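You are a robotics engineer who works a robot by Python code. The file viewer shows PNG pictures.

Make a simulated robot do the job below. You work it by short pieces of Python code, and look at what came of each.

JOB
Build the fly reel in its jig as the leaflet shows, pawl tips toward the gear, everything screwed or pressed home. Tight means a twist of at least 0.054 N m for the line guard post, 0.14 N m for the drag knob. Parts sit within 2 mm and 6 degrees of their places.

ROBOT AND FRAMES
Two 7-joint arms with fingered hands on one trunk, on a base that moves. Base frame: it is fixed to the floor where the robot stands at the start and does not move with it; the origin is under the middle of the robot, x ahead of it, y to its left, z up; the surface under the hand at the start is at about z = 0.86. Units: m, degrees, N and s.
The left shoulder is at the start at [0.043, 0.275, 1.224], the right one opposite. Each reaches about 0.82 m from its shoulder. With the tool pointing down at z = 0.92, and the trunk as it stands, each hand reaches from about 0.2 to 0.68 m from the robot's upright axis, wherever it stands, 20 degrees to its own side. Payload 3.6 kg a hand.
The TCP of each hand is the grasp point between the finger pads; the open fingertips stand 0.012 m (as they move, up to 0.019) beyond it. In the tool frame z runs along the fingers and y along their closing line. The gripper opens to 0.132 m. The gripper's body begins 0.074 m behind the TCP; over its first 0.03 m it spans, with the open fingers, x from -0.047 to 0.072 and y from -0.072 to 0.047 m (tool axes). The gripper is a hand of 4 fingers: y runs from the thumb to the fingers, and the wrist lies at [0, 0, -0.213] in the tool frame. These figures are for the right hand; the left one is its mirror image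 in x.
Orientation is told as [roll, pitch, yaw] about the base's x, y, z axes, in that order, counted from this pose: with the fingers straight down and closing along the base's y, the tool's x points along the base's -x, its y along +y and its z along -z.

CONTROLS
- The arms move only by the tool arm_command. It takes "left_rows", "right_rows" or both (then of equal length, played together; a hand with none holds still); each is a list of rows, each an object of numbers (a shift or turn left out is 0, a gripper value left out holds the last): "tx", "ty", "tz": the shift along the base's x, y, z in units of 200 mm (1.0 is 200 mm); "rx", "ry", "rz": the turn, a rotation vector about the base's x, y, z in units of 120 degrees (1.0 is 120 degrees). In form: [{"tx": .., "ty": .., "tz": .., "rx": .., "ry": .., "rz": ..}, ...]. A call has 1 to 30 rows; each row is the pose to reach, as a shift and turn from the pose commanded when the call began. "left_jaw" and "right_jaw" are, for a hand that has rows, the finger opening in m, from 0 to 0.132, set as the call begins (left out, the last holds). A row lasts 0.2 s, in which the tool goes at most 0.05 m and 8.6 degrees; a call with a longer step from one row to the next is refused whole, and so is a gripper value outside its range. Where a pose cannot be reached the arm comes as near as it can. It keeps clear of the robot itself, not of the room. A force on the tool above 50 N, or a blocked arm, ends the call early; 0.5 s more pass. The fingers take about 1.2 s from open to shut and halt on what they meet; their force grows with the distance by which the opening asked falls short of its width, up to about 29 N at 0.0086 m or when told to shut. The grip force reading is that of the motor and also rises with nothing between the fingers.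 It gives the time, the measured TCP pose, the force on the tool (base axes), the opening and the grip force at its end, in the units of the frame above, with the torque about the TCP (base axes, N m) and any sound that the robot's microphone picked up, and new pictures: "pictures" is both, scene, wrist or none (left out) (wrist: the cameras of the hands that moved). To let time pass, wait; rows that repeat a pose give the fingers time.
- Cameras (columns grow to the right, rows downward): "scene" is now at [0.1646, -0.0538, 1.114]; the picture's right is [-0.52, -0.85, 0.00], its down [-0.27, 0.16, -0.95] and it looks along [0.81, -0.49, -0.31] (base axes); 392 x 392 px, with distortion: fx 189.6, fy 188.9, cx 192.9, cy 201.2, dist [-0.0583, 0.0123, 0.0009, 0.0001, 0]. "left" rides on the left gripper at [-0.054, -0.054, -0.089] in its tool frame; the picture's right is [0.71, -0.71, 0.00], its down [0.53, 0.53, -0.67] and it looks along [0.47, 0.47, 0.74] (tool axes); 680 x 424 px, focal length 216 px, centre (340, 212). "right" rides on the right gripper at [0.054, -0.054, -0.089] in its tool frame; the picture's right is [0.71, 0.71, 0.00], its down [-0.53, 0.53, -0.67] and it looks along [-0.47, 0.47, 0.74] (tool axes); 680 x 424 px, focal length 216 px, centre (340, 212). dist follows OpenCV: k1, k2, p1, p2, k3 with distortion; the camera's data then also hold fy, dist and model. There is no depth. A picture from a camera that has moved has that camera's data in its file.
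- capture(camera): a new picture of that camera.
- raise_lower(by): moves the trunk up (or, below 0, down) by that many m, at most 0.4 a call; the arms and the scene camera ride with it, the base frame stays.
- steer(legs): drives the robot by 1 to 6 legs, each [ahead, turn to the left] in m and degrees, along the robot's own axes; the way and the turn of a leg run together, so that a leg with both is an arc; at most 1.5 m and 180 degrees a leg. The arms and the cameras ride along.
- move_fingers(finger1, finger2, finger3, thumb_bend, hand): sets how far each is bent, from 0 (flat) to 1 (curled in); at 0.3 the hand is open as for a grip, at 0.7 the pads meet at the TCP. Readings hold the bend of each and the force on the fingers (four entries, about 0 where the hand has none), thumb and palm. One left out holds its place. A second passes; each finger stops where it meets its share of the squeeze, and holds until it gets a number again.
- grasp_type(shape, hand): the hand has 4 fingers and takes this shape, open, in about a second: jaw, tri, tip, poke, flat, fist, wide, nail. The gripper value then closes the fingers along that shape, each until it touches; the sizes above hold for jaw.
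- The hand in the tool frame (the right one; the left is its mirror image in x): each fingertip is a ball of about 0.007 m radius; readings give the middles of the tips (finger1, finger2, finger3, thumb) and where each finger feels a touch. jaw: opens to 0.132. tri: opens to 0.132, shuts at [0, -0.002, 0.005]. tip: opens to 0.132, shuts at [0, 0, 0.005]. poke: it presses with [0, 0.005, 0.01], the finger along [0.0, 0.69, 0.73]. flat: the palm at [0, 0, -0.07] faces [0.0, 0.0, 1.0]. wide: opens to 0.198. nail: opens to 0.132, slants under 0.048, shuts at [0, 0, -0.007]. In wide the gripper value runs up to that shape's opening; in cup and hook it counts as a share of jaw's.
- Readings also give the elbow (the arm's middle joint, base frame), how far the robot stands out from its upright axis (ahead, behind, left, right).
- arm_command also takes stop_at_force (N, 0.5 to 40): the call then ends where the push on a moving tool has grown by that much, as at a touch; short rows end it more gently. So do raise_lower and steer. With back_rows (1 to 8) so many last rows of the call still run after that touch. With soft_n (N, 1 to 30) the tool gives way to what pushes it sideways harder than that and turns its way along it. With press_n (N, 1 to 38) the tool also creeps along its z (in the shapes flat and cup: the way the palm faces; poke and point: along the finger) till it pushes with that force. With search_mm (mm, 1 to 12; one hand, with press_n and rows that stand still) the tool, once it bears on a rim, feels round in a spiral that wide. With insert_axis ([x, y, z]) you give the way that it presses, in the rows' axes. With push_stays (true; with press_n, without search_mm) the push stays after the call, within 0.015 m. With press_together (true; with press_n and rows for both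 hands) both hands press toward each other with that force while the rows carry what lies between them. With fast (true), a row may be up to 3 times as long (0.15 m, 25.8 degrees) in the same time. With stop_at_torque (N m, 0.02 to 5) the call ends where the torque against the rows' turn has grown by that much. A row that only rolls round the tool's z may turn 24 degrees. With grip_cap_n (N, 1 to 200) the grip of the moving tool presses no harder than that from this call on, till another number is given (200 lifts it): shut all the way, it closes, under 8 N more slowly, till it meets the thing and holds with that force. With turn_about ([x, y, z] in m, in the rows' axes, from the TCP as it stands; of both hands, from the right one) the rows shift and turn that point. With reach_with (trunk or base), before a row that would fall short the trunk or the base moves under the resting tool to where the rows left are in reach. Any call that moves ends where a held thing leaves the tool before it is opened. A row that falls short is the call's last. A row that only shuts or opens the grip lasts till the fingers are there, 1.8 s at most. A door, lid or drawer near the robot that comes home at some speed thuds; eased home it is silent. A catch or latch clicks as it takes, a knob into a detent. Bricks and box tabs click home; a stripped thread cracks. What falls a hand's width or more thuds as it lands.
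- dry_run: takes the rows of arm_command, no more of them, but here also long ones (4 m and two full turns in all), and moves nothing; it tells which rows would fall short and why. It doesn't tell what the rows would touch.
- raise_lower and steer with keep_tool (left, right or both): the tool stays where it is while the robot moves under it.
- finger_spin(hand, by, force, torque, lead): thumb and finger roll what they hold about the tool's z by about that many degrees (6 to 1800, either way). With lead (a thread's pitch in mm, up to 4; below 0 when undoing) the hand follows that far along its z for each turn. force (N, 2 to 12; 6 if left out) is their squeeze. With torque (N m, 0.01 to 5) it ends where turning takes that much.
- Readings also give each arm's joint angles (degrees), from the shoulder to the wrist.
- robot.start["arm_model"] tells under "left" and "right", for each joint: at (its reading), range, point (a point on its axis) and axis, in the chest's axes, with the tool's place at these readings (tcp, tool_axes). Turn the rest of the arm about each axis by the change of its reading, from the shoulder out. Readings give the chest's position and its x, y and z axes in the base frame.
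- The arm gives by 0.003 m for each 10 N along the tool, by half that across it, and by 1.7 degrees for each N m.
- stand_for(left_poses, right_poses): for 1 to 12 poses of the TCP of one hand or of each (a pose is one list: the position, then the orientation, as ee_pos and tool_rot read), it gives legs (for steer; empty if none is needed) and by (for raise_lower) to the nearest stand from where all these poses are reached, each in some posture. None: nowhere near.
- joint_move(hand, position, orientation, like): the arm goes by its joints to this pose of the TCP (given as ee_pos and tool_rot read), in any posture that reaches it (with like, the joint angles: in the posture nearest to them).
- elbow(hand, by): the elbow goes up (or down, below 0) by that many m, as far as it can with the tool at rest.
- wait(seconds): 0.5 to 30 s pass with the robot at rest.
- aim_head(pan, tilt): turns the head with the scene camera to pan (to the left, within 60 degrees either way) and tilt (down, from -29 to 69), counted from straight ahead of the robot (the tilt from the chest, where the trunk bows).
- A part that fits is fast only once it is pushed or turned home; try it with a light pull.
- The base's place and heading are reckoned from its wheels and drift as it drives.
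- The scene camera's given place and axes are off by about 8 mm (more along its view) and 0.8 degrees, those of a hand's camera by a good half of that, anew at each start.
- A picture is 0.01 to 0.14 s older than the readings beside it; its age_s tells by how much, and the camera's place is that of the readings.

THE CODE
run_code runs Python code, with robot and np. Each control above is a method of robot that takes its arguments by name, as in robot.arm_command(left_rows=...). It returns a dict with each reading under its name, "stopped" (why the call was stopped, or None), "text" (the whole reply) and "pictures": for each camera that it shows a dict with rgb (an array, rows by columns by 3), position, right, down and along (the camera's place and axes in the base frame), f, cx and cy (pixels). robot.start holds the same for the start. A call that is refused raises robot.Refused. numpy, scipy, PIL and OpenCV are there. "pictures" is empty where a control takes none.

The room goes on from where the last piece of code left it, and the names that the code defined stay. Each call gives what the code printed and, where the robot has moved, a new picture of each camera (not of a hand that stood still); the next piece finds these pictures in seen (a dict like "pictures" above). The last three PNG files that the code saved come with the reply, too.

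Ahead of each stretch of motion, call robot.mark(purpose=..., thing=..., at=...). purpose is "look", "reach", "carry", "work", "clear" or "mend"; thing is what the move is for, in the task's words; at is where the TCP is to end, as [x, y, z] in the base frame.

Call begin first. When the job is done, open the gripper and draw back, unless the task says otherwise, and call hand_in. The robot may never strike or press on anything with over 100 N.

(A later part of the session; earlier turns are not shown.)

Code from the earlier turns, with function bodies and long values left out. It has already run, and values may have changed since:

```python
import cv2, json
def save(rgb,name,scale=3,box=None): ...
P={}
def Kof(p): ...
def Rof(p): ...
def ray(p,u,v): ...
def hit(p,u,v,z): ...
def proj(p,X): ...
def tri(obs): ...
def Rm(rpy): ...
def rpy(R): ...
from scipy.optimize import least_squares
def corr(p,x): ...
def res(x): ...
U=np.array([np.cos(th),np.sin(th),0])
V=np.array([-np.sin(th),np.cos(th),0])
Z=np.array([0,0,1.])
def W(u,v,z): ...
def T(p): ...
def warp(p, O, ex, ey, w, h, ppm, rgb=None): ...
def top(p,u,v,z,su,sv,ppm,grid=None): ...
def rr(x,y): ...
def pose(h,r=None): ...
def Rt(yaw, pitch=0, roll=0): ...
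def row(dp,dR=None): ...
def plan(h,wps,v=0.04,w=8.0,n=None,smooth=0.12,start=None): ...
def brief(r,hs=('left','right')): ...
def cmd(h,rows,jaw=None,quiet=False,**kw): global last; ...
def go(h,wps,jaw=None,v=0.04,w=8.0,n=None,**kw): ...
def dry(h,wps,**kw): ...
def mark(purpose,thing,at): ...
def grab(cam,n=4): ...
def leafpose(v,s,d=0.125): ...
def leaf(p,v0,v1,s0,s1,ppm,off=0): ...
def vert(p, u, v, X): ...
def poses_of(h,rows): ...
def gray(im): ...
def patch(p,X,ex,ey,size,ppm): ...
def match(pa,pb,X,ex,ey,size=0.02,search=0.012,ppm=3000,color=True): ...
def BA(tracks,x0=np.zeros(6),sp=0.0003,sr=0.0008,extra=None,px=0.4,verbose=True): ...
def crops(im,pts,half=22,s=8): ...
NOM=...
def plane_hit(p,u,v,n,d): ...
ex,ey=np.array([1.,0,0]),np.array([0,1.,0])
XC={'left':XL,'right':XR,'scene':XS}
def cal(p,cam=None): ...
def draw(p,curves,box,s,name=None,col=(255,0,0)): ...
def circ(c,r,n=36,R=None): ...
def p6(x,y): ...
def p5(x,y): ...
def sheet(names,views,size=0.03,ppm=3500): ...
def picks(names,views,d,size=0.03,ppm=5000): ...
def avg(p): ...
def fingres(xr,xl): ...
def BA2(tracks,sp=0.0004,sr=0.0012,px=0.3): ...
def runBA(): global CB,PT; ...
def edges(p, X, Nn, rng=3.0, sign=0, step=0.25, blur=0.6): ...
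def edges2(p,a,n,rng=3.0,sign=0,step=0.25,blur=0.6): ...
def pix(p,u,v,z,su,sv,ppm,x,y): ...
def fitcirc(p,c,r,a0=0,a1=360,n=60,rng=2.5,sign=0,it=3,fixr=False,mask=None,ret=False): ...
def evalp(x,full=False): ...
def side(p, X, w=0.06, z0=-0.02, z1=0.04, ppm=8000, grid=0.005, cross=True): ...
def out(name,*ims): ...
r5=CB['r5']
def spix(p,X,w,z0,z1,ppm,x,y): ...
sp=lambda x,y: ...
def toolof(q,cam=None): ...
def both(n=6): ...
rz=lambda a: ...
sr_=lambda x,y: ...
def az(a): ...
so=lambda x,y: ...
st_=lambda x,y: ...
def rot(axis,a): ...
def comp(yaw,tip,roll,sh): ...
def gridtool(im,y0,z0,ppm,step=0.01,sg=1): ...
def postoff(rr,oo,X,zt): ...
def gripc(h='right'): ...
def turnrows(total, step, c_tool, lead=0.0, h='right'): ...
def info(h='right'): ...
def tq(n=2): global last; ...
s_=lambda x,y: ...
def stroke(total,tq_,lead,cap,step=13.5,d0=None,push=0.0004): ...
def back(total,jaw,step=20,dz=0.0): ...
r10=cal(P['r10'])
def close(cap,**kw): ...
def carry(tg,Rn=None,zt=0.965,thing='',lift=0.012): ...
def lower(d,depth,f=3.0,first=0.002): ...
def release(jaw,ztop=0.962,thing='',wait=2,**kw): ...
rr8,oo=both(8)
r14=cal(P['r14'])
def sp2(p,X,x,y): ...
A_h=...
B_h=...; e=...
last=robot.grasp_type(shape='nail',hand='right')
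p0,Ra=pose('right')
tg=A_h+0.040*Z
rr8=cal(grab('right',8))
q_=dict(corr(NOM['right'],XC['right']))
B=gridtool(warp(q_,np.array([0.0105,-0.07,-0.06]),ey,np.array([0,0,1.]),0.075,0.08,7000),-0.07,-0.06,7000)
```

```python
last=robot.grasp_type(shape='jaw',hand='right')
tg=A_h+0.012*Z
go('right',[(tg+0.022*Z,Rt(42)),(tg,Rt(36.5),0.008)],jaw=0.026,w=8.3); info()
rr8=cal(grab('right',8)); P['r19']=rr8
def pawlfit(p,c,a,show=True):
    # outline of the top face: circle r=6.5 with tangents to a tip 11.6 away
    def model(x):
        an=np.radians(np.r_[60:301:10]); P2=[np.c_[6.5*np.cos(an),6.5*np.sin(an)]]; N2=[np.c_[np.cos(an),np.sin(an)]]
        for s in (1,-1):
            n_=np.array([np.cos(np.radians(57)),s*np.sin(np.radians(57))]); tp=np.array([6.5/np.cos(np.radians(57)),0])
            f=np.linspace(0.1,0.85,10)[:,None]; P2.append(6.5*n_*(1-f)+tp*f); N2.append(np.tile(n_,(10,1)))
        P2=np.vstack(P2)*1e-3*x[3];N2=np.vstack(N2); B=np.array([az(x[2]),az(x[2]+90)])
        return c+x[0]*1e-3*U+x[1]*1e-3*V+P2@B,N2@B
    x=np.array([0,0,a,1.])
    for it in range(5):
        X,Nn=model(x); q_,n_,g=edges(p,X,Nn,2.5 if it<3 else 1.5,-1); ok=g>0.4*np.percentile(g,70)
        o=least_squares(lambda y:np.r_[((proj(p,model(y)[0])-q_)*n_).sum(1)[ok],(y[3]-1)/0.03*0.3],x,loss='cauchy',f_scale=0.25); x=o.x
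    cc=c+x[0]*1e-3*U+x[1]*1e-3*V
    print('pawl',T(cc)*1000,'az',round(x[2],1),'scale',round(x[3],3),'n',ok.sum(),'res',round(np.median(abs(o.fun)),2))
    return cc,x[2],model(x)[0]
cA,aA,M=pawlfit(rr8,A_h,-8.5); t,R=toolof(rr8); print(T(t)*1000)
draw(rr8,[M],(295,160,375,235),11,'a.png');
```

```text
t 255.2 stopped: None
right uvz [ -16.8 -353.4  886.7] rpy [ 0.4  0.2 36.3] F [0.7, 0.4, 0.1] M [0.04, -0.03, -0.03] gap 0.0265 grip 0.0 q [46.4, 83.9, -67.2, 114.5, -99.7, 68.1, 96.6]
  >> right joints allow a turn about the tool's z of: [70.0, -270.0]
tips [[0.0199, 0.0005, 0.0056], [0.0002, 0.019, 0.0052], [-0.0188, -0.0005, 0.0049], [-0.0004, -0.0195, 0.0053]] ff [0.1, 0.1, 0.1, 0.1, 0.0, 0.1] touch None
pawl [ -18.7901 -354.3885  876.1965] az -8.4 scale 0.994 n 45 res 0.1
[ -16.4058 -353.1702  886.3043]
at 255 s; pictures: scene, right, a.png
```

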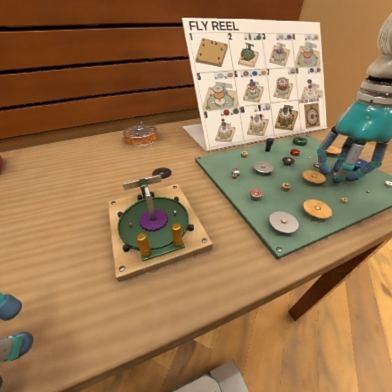

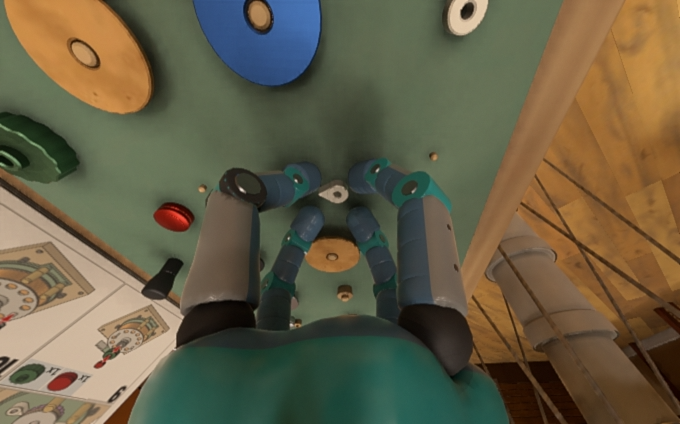

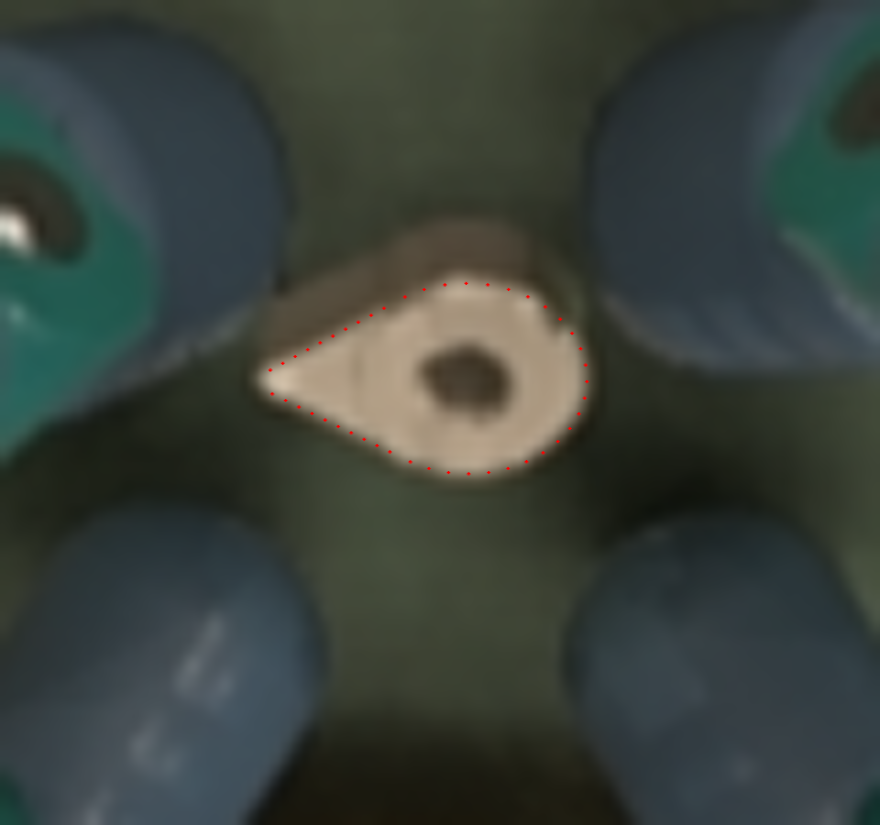

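```python
d=(cA-t)*[1,1,0]
cmd('right',[row(d-z*Z) for z in (0.001,0.003,0.0045,0.0055,0.0065,0.0075)],stop_at_force=2.5); info()
rr8=cal(grab('right',8)); cA,aA,M=pawlfit(rr8,A_h,-8.5); t,R=toolof(rr8); print(T(t)*1000)
draw(rr8,[M],(295,160,375,235),11,'a.png');
```

```text
t 256.7 stopped: stopped in row 5 (right hand): the force on the tool changed by as much as was asked; the commanded pose now lies on the row's line, as far along as the tool got
right uvz [ -20.9 -355.1  882.8] rpy [ 0.3  0.1 36.3] F [0.2, 0.3, 2.4] M [0.0, -0.01, -0.03] gap 0.027 grip 0.0 q [45.7, 84.2, -67.3, 114.7, -100.2, 67.4, 96.5]
  >> right joints allow a turn about the tool's z of: [70.0, -270.0]
  >> stopped in row 5 (right hand): the force on the tool changed by as much as was asked; the commanded pose now lies on the row's line, as far along as the tool got
tips [[0.0199, 0.0005, 0.0056], [0.0002, 0.019, 0.0052], [-0.0202, -0.0002, 0.0056], [-0.0004, -0.0195, 0.0053]] ff [0.5, 0.0, 1.0, 0.0, 0.3, 0.1] touch [[0.0191, -0.002, 0.0126], None, [-0.0185, -0.0006, 0.013], None]
pawl [ -19.8625 -354.9681  876.1965] az -7.9 scale 0.994 n 45 res 0.12
[ -20.5865 -355.347   882.2471]
at 257 s; pictures: scene, right, a.png
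```

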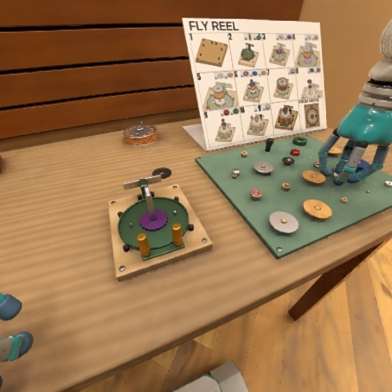

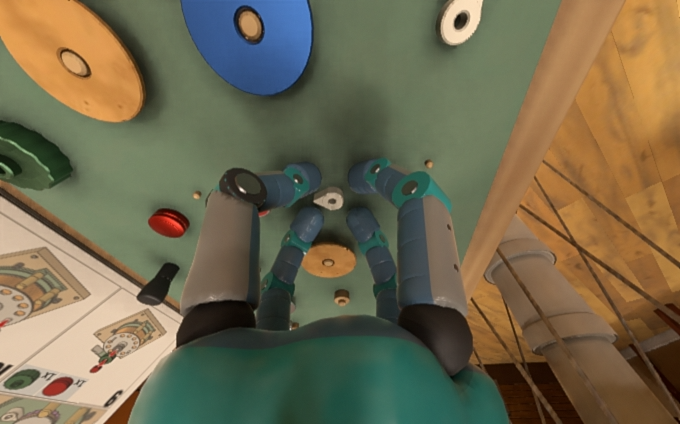

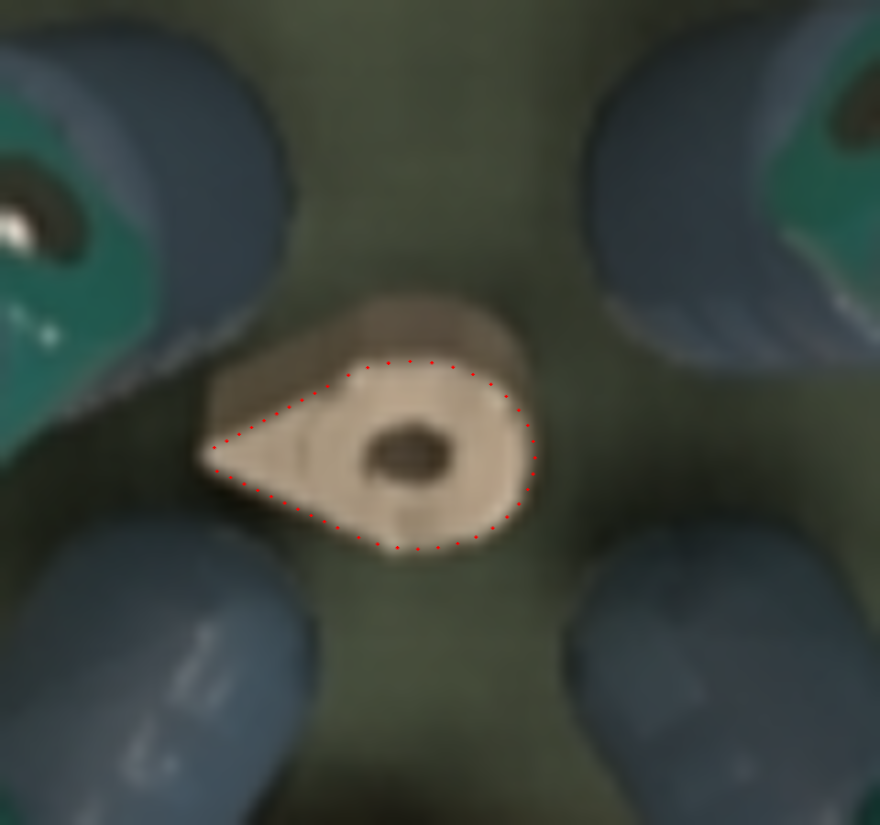

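```python
close(5)
rr8=cal(grab('right',8)); P['r20']=rr8
cmd('right',[row(z*Z) for z in (0.002,0.006,0.014,0.022)]); info()
rr9=cal(grab('right',8)); P['r21']=rr9
out('a.png',*[cv2.resize(p['rgb'][160:235,295:375],None,fx=9,fy=9,interpolation=cv2.INTER_CUBIC) for p in (rr8,rr9)])
```

```text
t 257.4 stopped: None
right uvz [ -20.7 -354.9  883. ] rpy [ 0.3  0.2 36.3] F [-0.1, 1.2, 2.5] M [0.0, -0.01, -0.02] gap 0.0143 grip 0.0 q [45.7, 84.2, -67.3, 114.6, -100.1, 67.5, 96.5]
  >> right joints allow a turn about the tool's z of: [70.0, -270.0]
tips [[0.0131, -0.0002, 0.0045], [-0.0006, 0.0132, 0.0041], [-0.0144, -0.0002, 0.0055], [0.0003, -0.0137, 0.0047]] ff [1.0, 1.0, 0.6, 0.0, 0.1, 0.0] touch [[0.0118, -0.0021, 0.0132], [-0.0008, 0.0116, 0.0127], [-0.0119, -0.0016, 0.0131], None]
t 258.7 stopped: None
right uvz [ -21.  -355.5  904.1] rpy [ 0.3  0.1 36.3] F [0.0, 0.6, -0.2] M [0.0, 0.02, 0.02] gap 0.0098 grip 4.6 q [47.1, 86.3, -65.9, 116.5, -97.7, 69.4, 96.2]
  >> right joints allow a turn about the tool's z of: [70.0, -270.0]
tips [[0.0078, 0.0007, 0.0036], [0.0002, 0.0085, 0.0036], [-0.0076, 0.0009, 0.0035], [-0.0002, -0.0092, 0.0028]] ff [0.0, 0.1, 3.2, 0.1, 1.8, 0.0] touch [None, None, [-0.0058, -0.0016, 0.0087], [-0.0017, -0.0078, 0.0082]]
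at 259 s; pictures: scene, right, a.png
```

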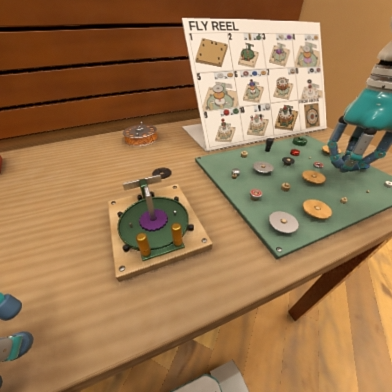

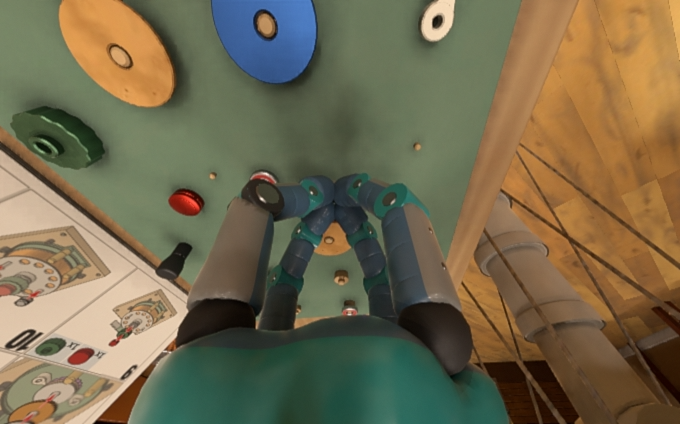

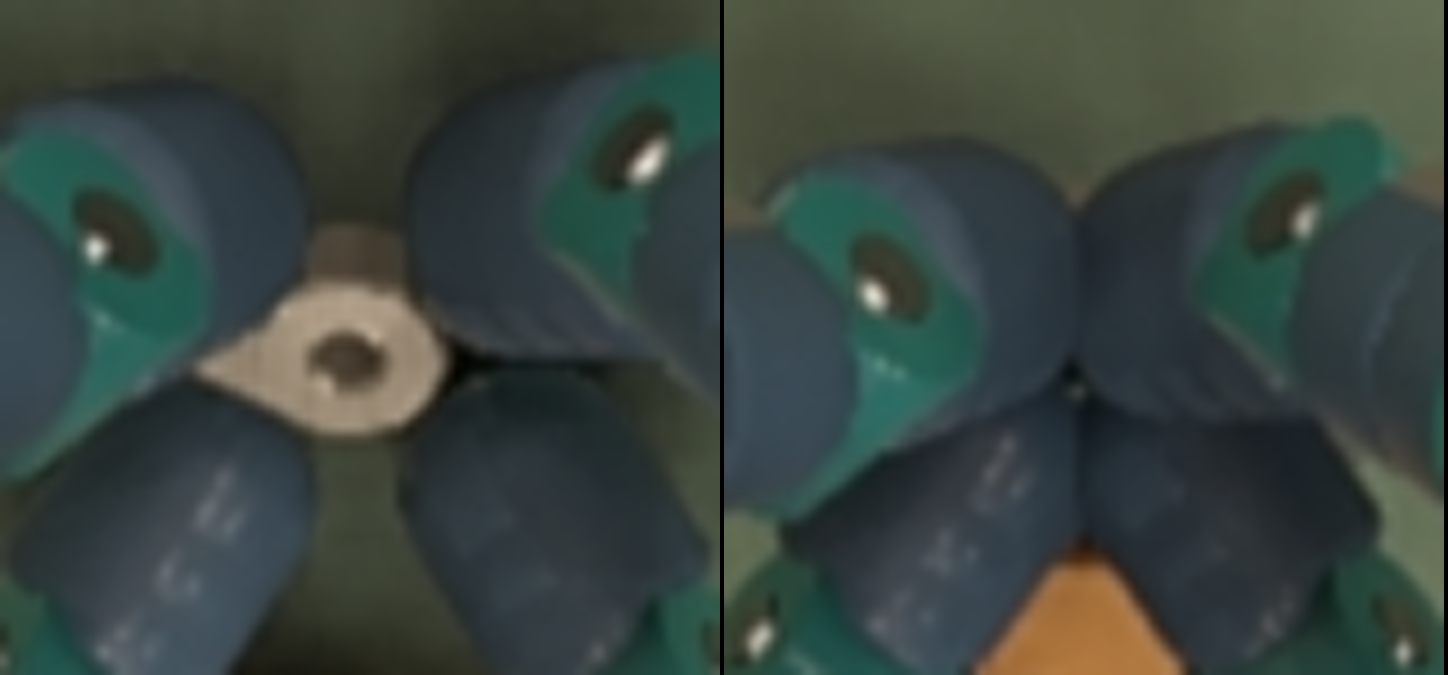

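```python
oo=cal(grab('left',12)); sc=cal(grab('scene',12)); t,R=toolof(rr9)
out('a.png',side(oo,t,0.08,-0.05,0.02,9000),side(sc,t,0.08,-0.05,0.02,9000))
save(rr9['rgb'],'b.png',8,(280,130,390,240))
```

```text
at 259 s; pictures: a.png, b.png
```

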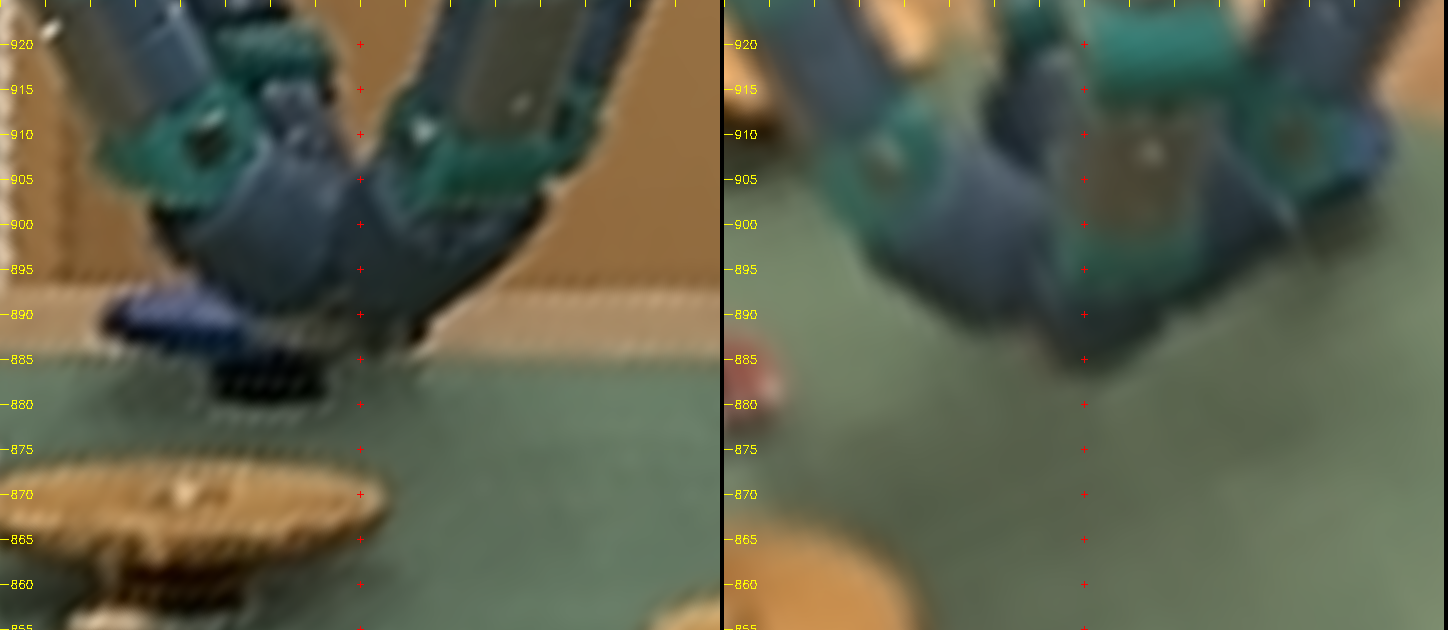

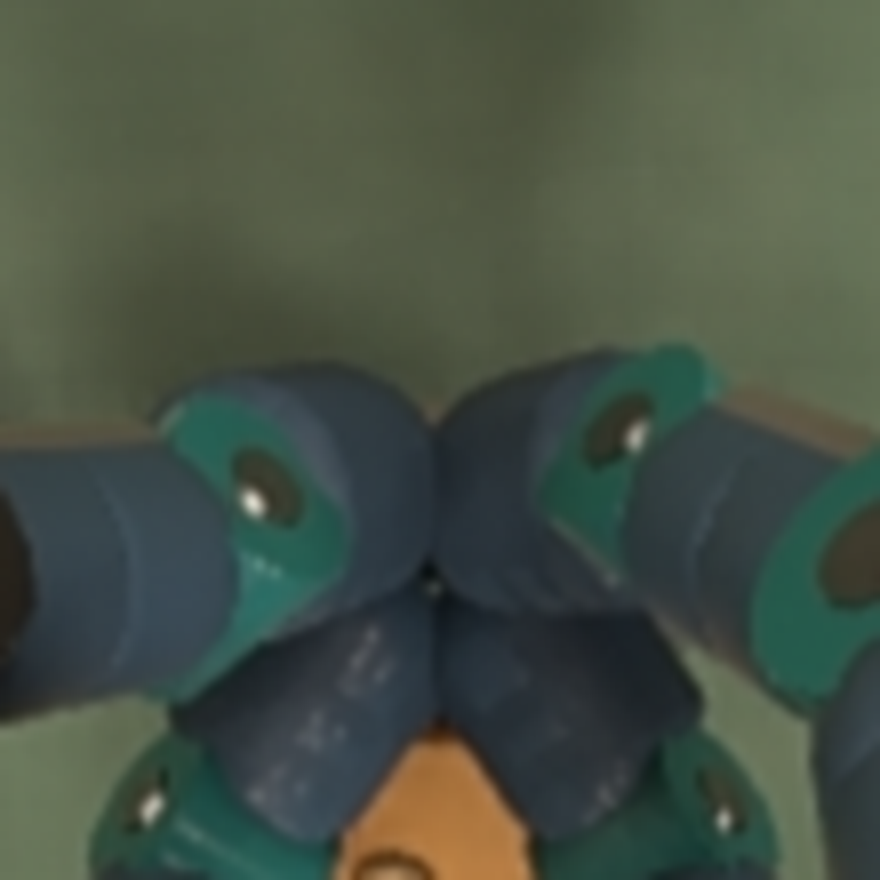

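```python
mark('mend','pawl',t-0.021*Z)
cmd('right',[row(-z*Z) for z in (0.006,0.012,0.015,0.0165)]); info()
cmd('right',[row(0*Z)],jaw=0.024); info()
rr8=cal(grab('right',8)); cA,aA,M=pawlfit(rr8,cA,-8.5); t,R=toolof(rr8); print(T(t)*1000)
draw(rr8,[M],(295,160,375,235),11,'a.png');
```

```text
t 259.7 stopped: None
right uvz [ -19.8 -354.9  888.6] rpy [ 0.3  0.1 36.3] F [0.1, 0.1, -0.3] M [0.07, -0.01, 0.0] gap 0.0098 grip 4.6 q [45.9, 84.6, -66.6, 115.1, -99.5, 68.2, 96.4]
  >> right joints allow a turn about the tool's z of: [70.0, -270.0]
tips [[0.0078, 0.0007, 0.0036], [0.0002, 0.0085, 0.0036], [-0.0076, 0.0009, 0.0035], [-0.0002, -0.0092, 0.0028]] ff [0.0, 0.1, 3.1, 0.0, 1.8, 0.1] touch [None, None, [-0.006, -0.0009, 0.0091], [-0.0012, -0.0074, 0.0076]]
t 260.6 stopped: None
right uvz [ -19.8 -354.9  888.6] rpy [ 0.3  0.2 36.3] F [0.7, 0.3, -0.1] M [-0.01, -0.04, 0.02] gap 0.0238 grip 0.0 q [45.9, 84.6, -66.6, 115.1, -99.5, 68.2, 96.4]
  >> right joints allow a turn about the tool's z of: [70.0, -270.0]
tips [[0.0194, 0.0, 0.0053], [0.0004, 0.0186, 0.0049], [-0.0189, -0.0005, 0.0052], [0.0005, -0.0187, 0.0042]] ff [0.0, 0.1, 0.1, 0.0, 0.0, 0.0] touch None
pawl [ -19.9818 -355.4587  876.1965] az -24.8 scale 0.978 n 44 res 0.15
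[ -19.5126 -355.0532  888.6632]
at 261 s; pictures: scene, right, a.png
```

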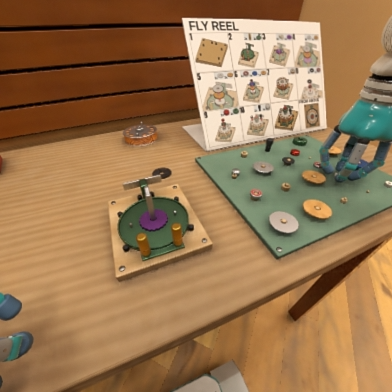

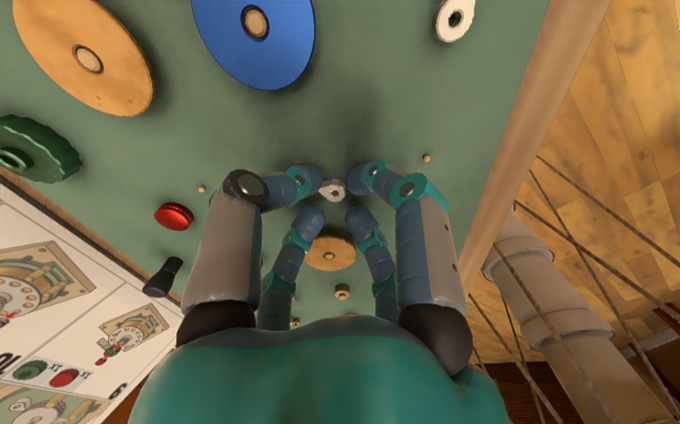

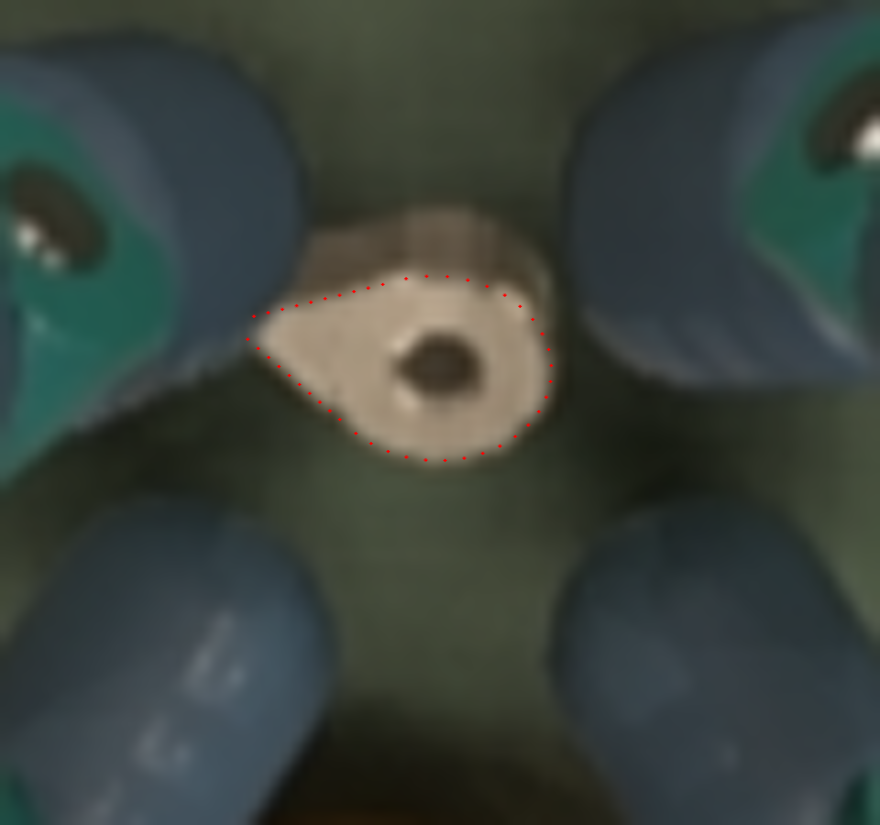

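```python
d=(cA-t)*[1,1,0]; dR=rz(-15.5)
cmd('right',[row(d-0.002*Z,rz(-8))]+[row(d-z*Z,dR) for z in (0.004,0.0055,0.0065,0.0075,0.0085)],stop_at_force=2.5); info()
def closeflat(cap,press=3):
    cmd('right',[row(0*Z)]*4,jaw=0.0,grip_cap_n=cap,press_n=press); info()
closeflat(6)
rr8=cal(grab('right',8)); P['r20']=rr8
save(rr8['rgb'],'a.png',11,(295,160,375,235))
```

```text
t 262.3 stopped: stopped in row 6 (right hand): the force on the tool changed by as much as was asked; the commanded pose now lies on the row's line, as far along as the tool got
right uvz [ -19.9 -355.4  883.3] rpy [ 0.2  0.2 20.8] F [0.3, -0.5, 1.9] M [-0.01, 0.02, -0.03] gap 0.0244 grip 0.0 q [44.6, 84.0, -65.9, 114.6, -100.4, 68.1, 111.8]
  >> right joints allow a turn about the tool's z of: [60.0, -280.0]
  >> stopped in row 6 (right hand): the force on the tool changed by as much as was asked; the commanded pose now lies on the row's line, as far along as the tool got
tips [[0.0194, 0.0, 0.0053], [0.0004, 0.0186, 0.0049], [-0.0189, -0.0005, 0.0052], [0.0005, -0.0187, 0.0042]] ff [0.1, 0.0, 0.1, 0.1, 2.3, 0.0] touch [None, None, None, [-0.0014, -0.0202, 0.0132]]
t 263.6 stopped: None
right uvz [ -19.5 -355.2  883.2] rpy [ 0.4  0.2 21. ] F [-0.1, 0.1, 2.0] M [0.02, 0.0, -0.01] gap 0.0108 grip 6.0 q [44.6, 83.9, -65.8, 114.4, -100.2, 68.1, 111.6]
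  >> right joints allow a turn about the tool's z of: [60.0, -280.0]
tips [[0.009, -0.0006, 0.0044], [0.0014, 0.0111, 0.0044], [-0.0109, -0.0006, 0.0038], [-0.0001, -0.0104, 0.0047]] ff [4.5, 5.0, 5.3, 0.0, 5.8, 0.1] touch [[0.0058, 0.0006, 0.0056], [-0.0009, 0.0073, 0.0063], [-0.0071, -0.0006, 0.0055], [0.0001, -0.0074, 0.006]]
at 264 s; pictures: scene, right, a.png
```

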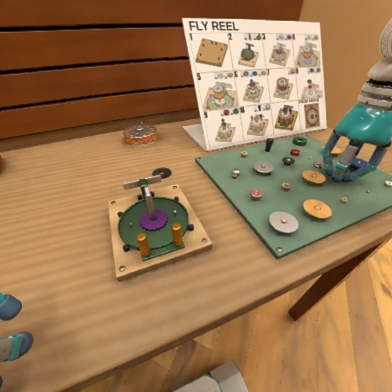

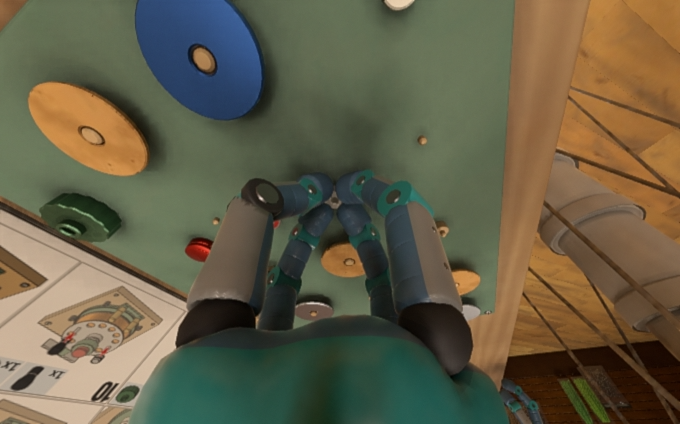

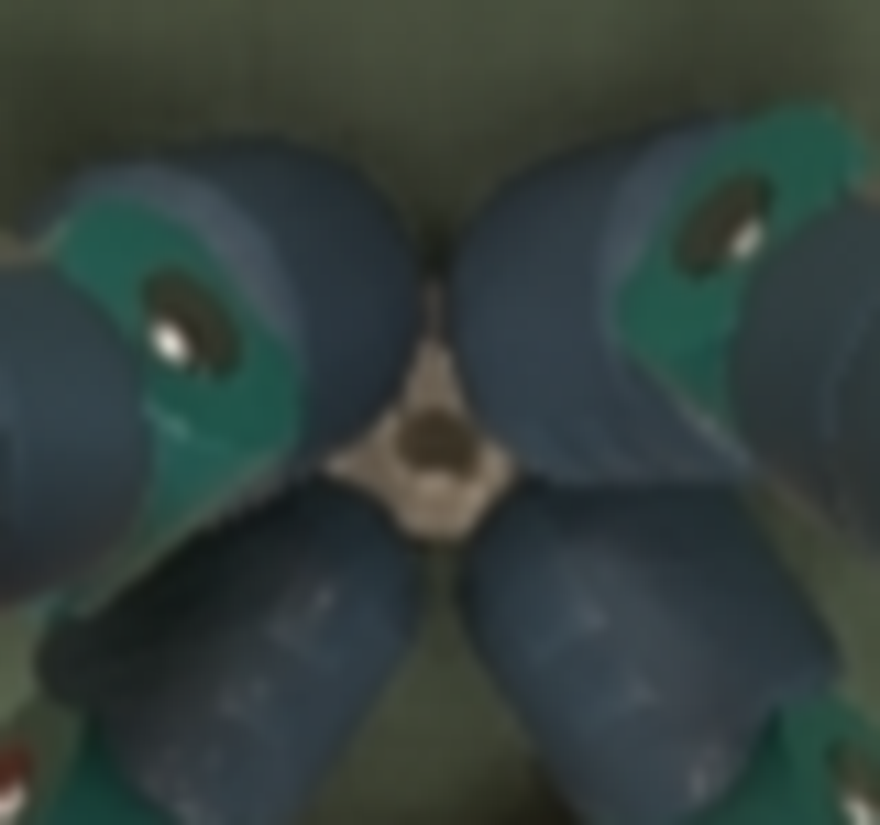

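```python
PR=W(0.0007,-0.0232,0.885)
mark('carry','pawl',PR+0.006*Z)
cmd('right',[row(z*Z) for z in (0.003,0.008,0.016,0.026)]); info()
rr9=cal(grab('right',8)); P['r21']=rr9; oo=cal(grab('left',12)); t,R=toolof(rr9)
out('a.png',*[cv2.resize(p['rgb'][160:235,295:375],None,fx=9,fy=9,interpolation=cv2.INTER_CUBIC) for p in (rr8,rr9)])
out('b.png',side(oo,t,0.08,-0.05,0.02,9000))
```

```text
t 264.8 stopped: None
right uvz [ -19.5 -353.9  909.3] rpy [ 0.3  0.2 20.9] F [-0.4, 0.8, 0.1] M [-0.02, -0.01, 0.01] gap 0.0099 grip 5.9 q [46.3, 86.2, -64.1, 116.4, -97.3, 70.3, 111.3]
  >> right joints allow a turn about the tool's z of: [60.0, -280.0]
tips [[0.0076, -0.0006, 0.0029], [0.0007, 0.0084, 0.0038], [-0.0085, -0.0004, 0.0035], [0.0001, -0.0087, 0.0031]] ff [4.1, 0.1, 4.4, 0.0, 3.9, 0.0] touch [[0.005, 0.0011, 0.0071], None, [-0.0075, -0.0014, 0.0091], [-0.0017, -0.0069, 0.0076]]
at 265 s; pictures: scene, right, a.png, b.png
```

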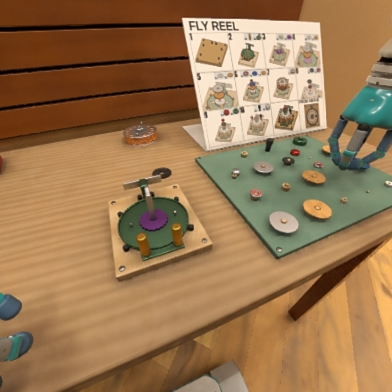

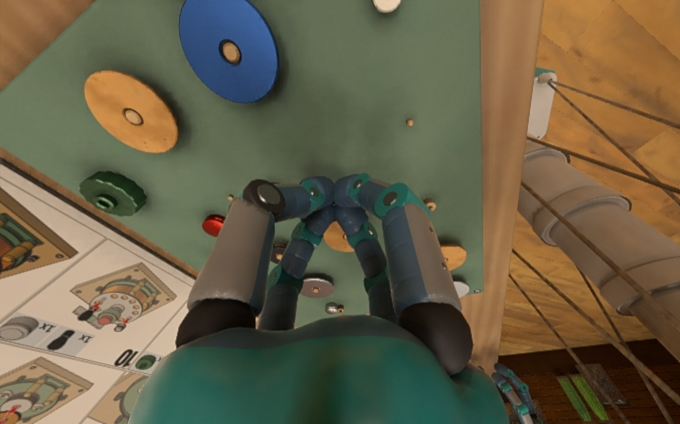

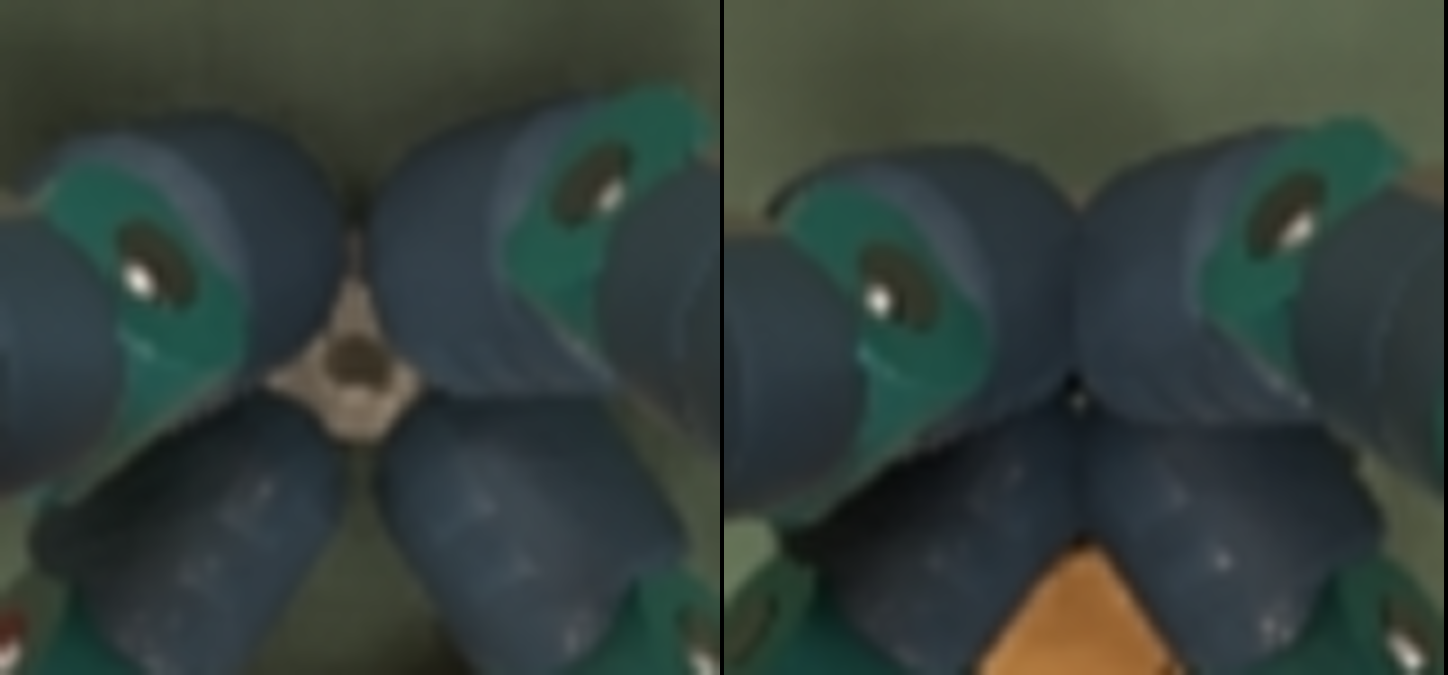

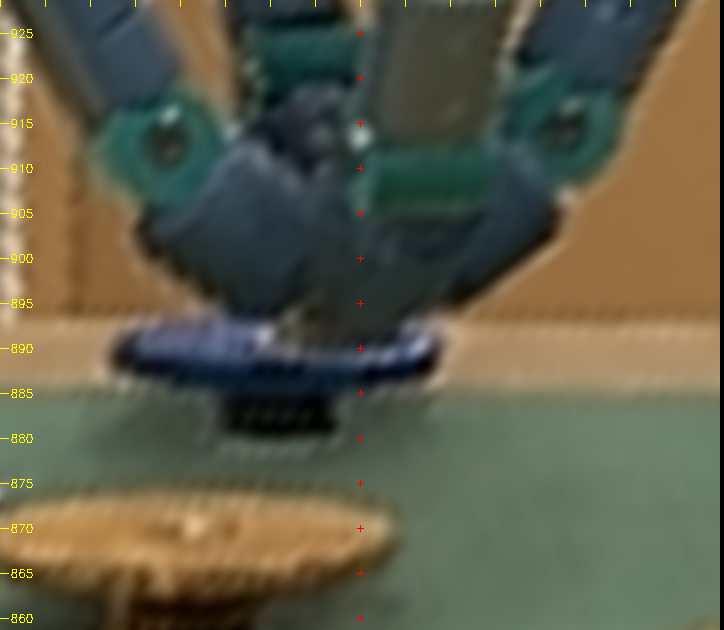

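```python
tg=W(0.0003,-0.023,0.910)
go('right',[(W(-0.012,-0.30,0.913),Rt(50)),(W(0.0003,-0.085,0.916),Rt(135)),(W(0.0003,-0.04,0.914),None,0.02),(tg,None,0.008)],v=0.025,w=7); info()
rr8,oo=both(10); P['r22']=rr8; t,R=toolof(rr8); print(T(t)*1000)
out('a.png',side(rr8,PR,0.04,-0.02,0.025,16000),side(oo,PR,0.05,-0.015,0.03,16000))
```

```text
t 269.4 stopped: None
right uvz [  3.  -25.1 907.6] rpy [  0.2  -0.4 135. ] F [-0.3, -0.2, 0.7] M [-0.02, -0.01, 0.02] gap 0.0099 grip 5.9 q [70.0, 33.9, -75.4, 106.1, -105.4, 85.8, 40.2]
  >> right joints allow a turn about the tool's z of: [140.0, -210.0]
tips [[0.0076, -0.0006, 0.0029], [0.0007, 0.0084, 0.0038], [-0.0085, -0.0004, 0.0035], [-0.0003, -0.009, 0.0043]] ff [4.2, 3.9, 4.2, 0.0, 3.7, 0.0] touch [[0.0048, 0.001, 0.007], [-0.0019, 0.0065, 0.0075], [-0.0069, -0.0013, 0.0096], [-0.0019, -0.0069, 0.0074]]
[  2.8453 -24.7902 908.2052]
at 269 s; pictures: scene, right, a.png
```

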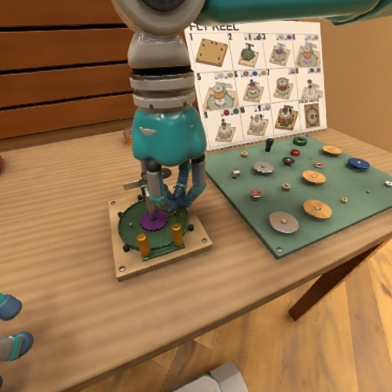

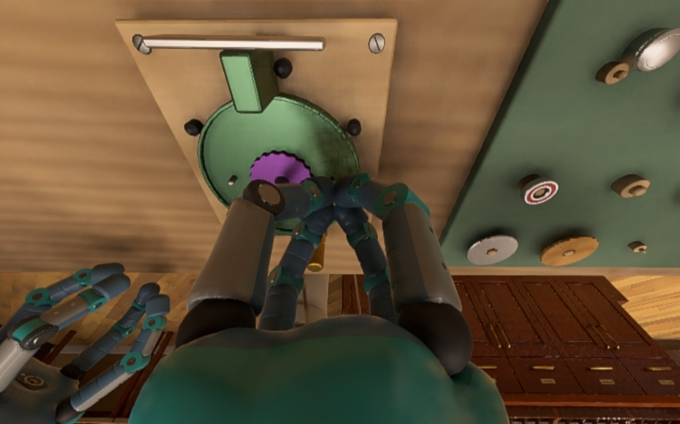

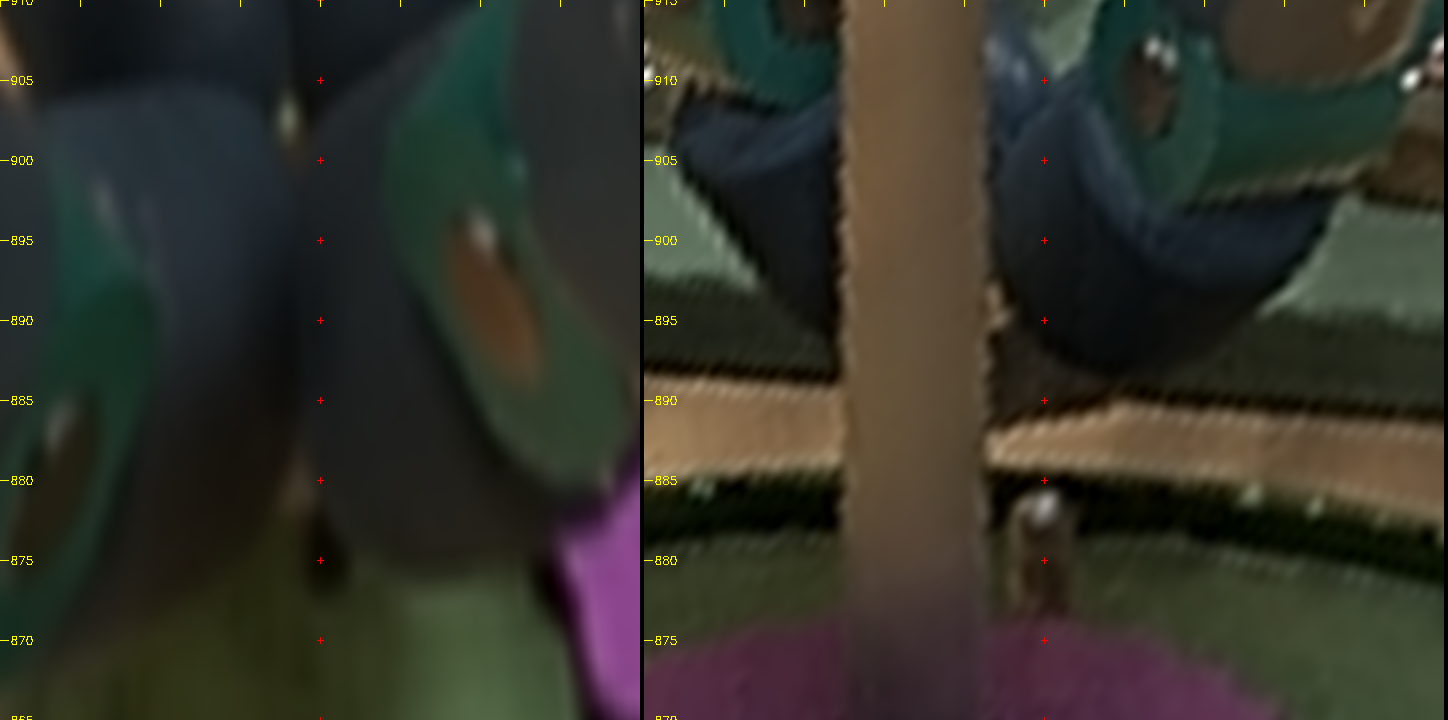

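```python
d=-0.0018*U+0.0018*V
cmd('right',[row(d-0.001*Z),row(d-0.003*Z),row(d-0.0035*Z)]); info()
rr8,oo=both(10); P['r23']=rr8; t,R=toolof(rr8); print(T(t)*1000)
out('a.png',side(rr8,PR,0.04,-0.02,0.025,16000),side(oo,PR,0.05,-0.015,0.03,16000))
```

```text
t 270.4 stopped: None
right uvz [ -1.2 -21.2 903.1] rpy [  0.1  -0.4 135. ] F [0.2, 0.5, 0.0] M [-0.04, -0.02, -0.01] gap 0.0099 grip 6.6 q [69.7, 33.3, -75.7, 106.1, -106.0, 85.6, 40.7]
  >> right joints allow a turn about the tool's z of: [140.0, -210.0]
tips [[0.0076, -0.0006, 0.0029], [0.0007, 0.0084, 0.0038], [-0.0085, -0.0004, 0.0035], [-0.0003, -0.009, 0.0043]] ff [4.2, 3.8, 4.3, 0.0, 3.7, 0.1] touch [[0.0052, 0.0016, 0.0069], [-0.0012, 0.0047, 0.0081], [-0.0071, -0.0016, 0.0079], [-0.0018, -0.0075, 0.008]]
[ -1.0255 -21.8632 903.4143]
at 270 s; pictures: scene, right, a.png
```

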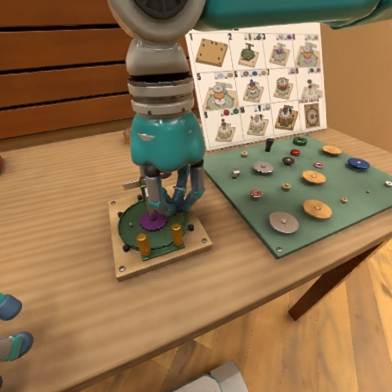

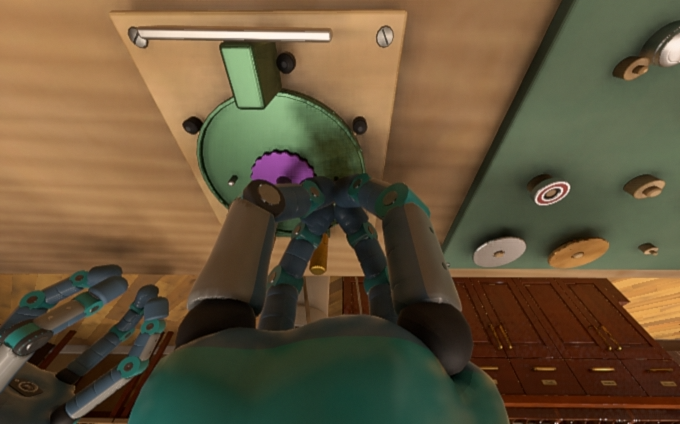

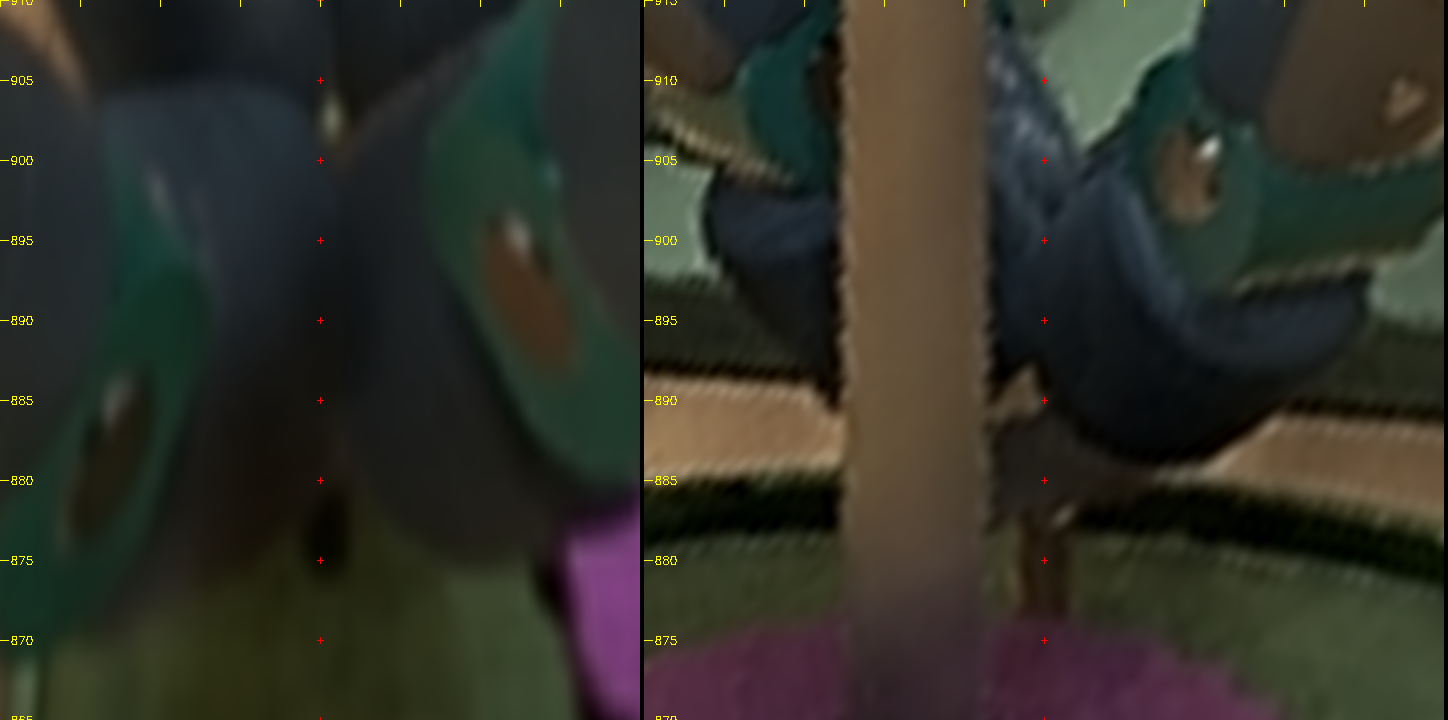

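```python
d=0.0009*U-0.0004*V
cmd('right',[row(d)]+[row(d-z*Z) for z in (0.001,0.002,0.0035,0.005,0.0065,0.008,0.0095)],stop_at_force=2.5); info()
rr8,oo=both(10); P['r24']=rr8; t,R=toolof(rr8); print(T(t)*1000)
out('a.png',side(rr8,PR,0.04,-0.02,0.025,16000),side(oo,PR,0.05,-0.015,0.03,16000))
```

```text
t 272.4 stopped: None
right uvz [ -0.  -22.9 895.9] rpy [  0.1  -0.4 135. ] F [0.0, 0.7, -0.5] M [0.02, 0.01, 0.01] gap 0.0101 grip 6.3 q [68.9, 33.1, -76.4, 105.5, -106.9, 84.8, 40.3]
  >> right joints allow a turn about the tool's z of: [150.0, -210.0]
tips [[0.0076, -0.0006, 0.0029], [0.0007, 0.0084, 0.0038], [-0.0085, -0.0004, 0.0035], [0.0004, -0.0084, 0.0034]] ff [4.3, 4.0, 4.3, 0.0, 4.0, 0.1] touch [[0.0053, 0.0011, 0.0071], [-0.001, 0.0049, 0.0073], [-0.0059, -0.001, 0.0095], [-0.0022, -0.0073, 0.0078]]
[ -0.5402 -23.0642 895.5427]
at 272 s; pictures: scene, right, a.png
```

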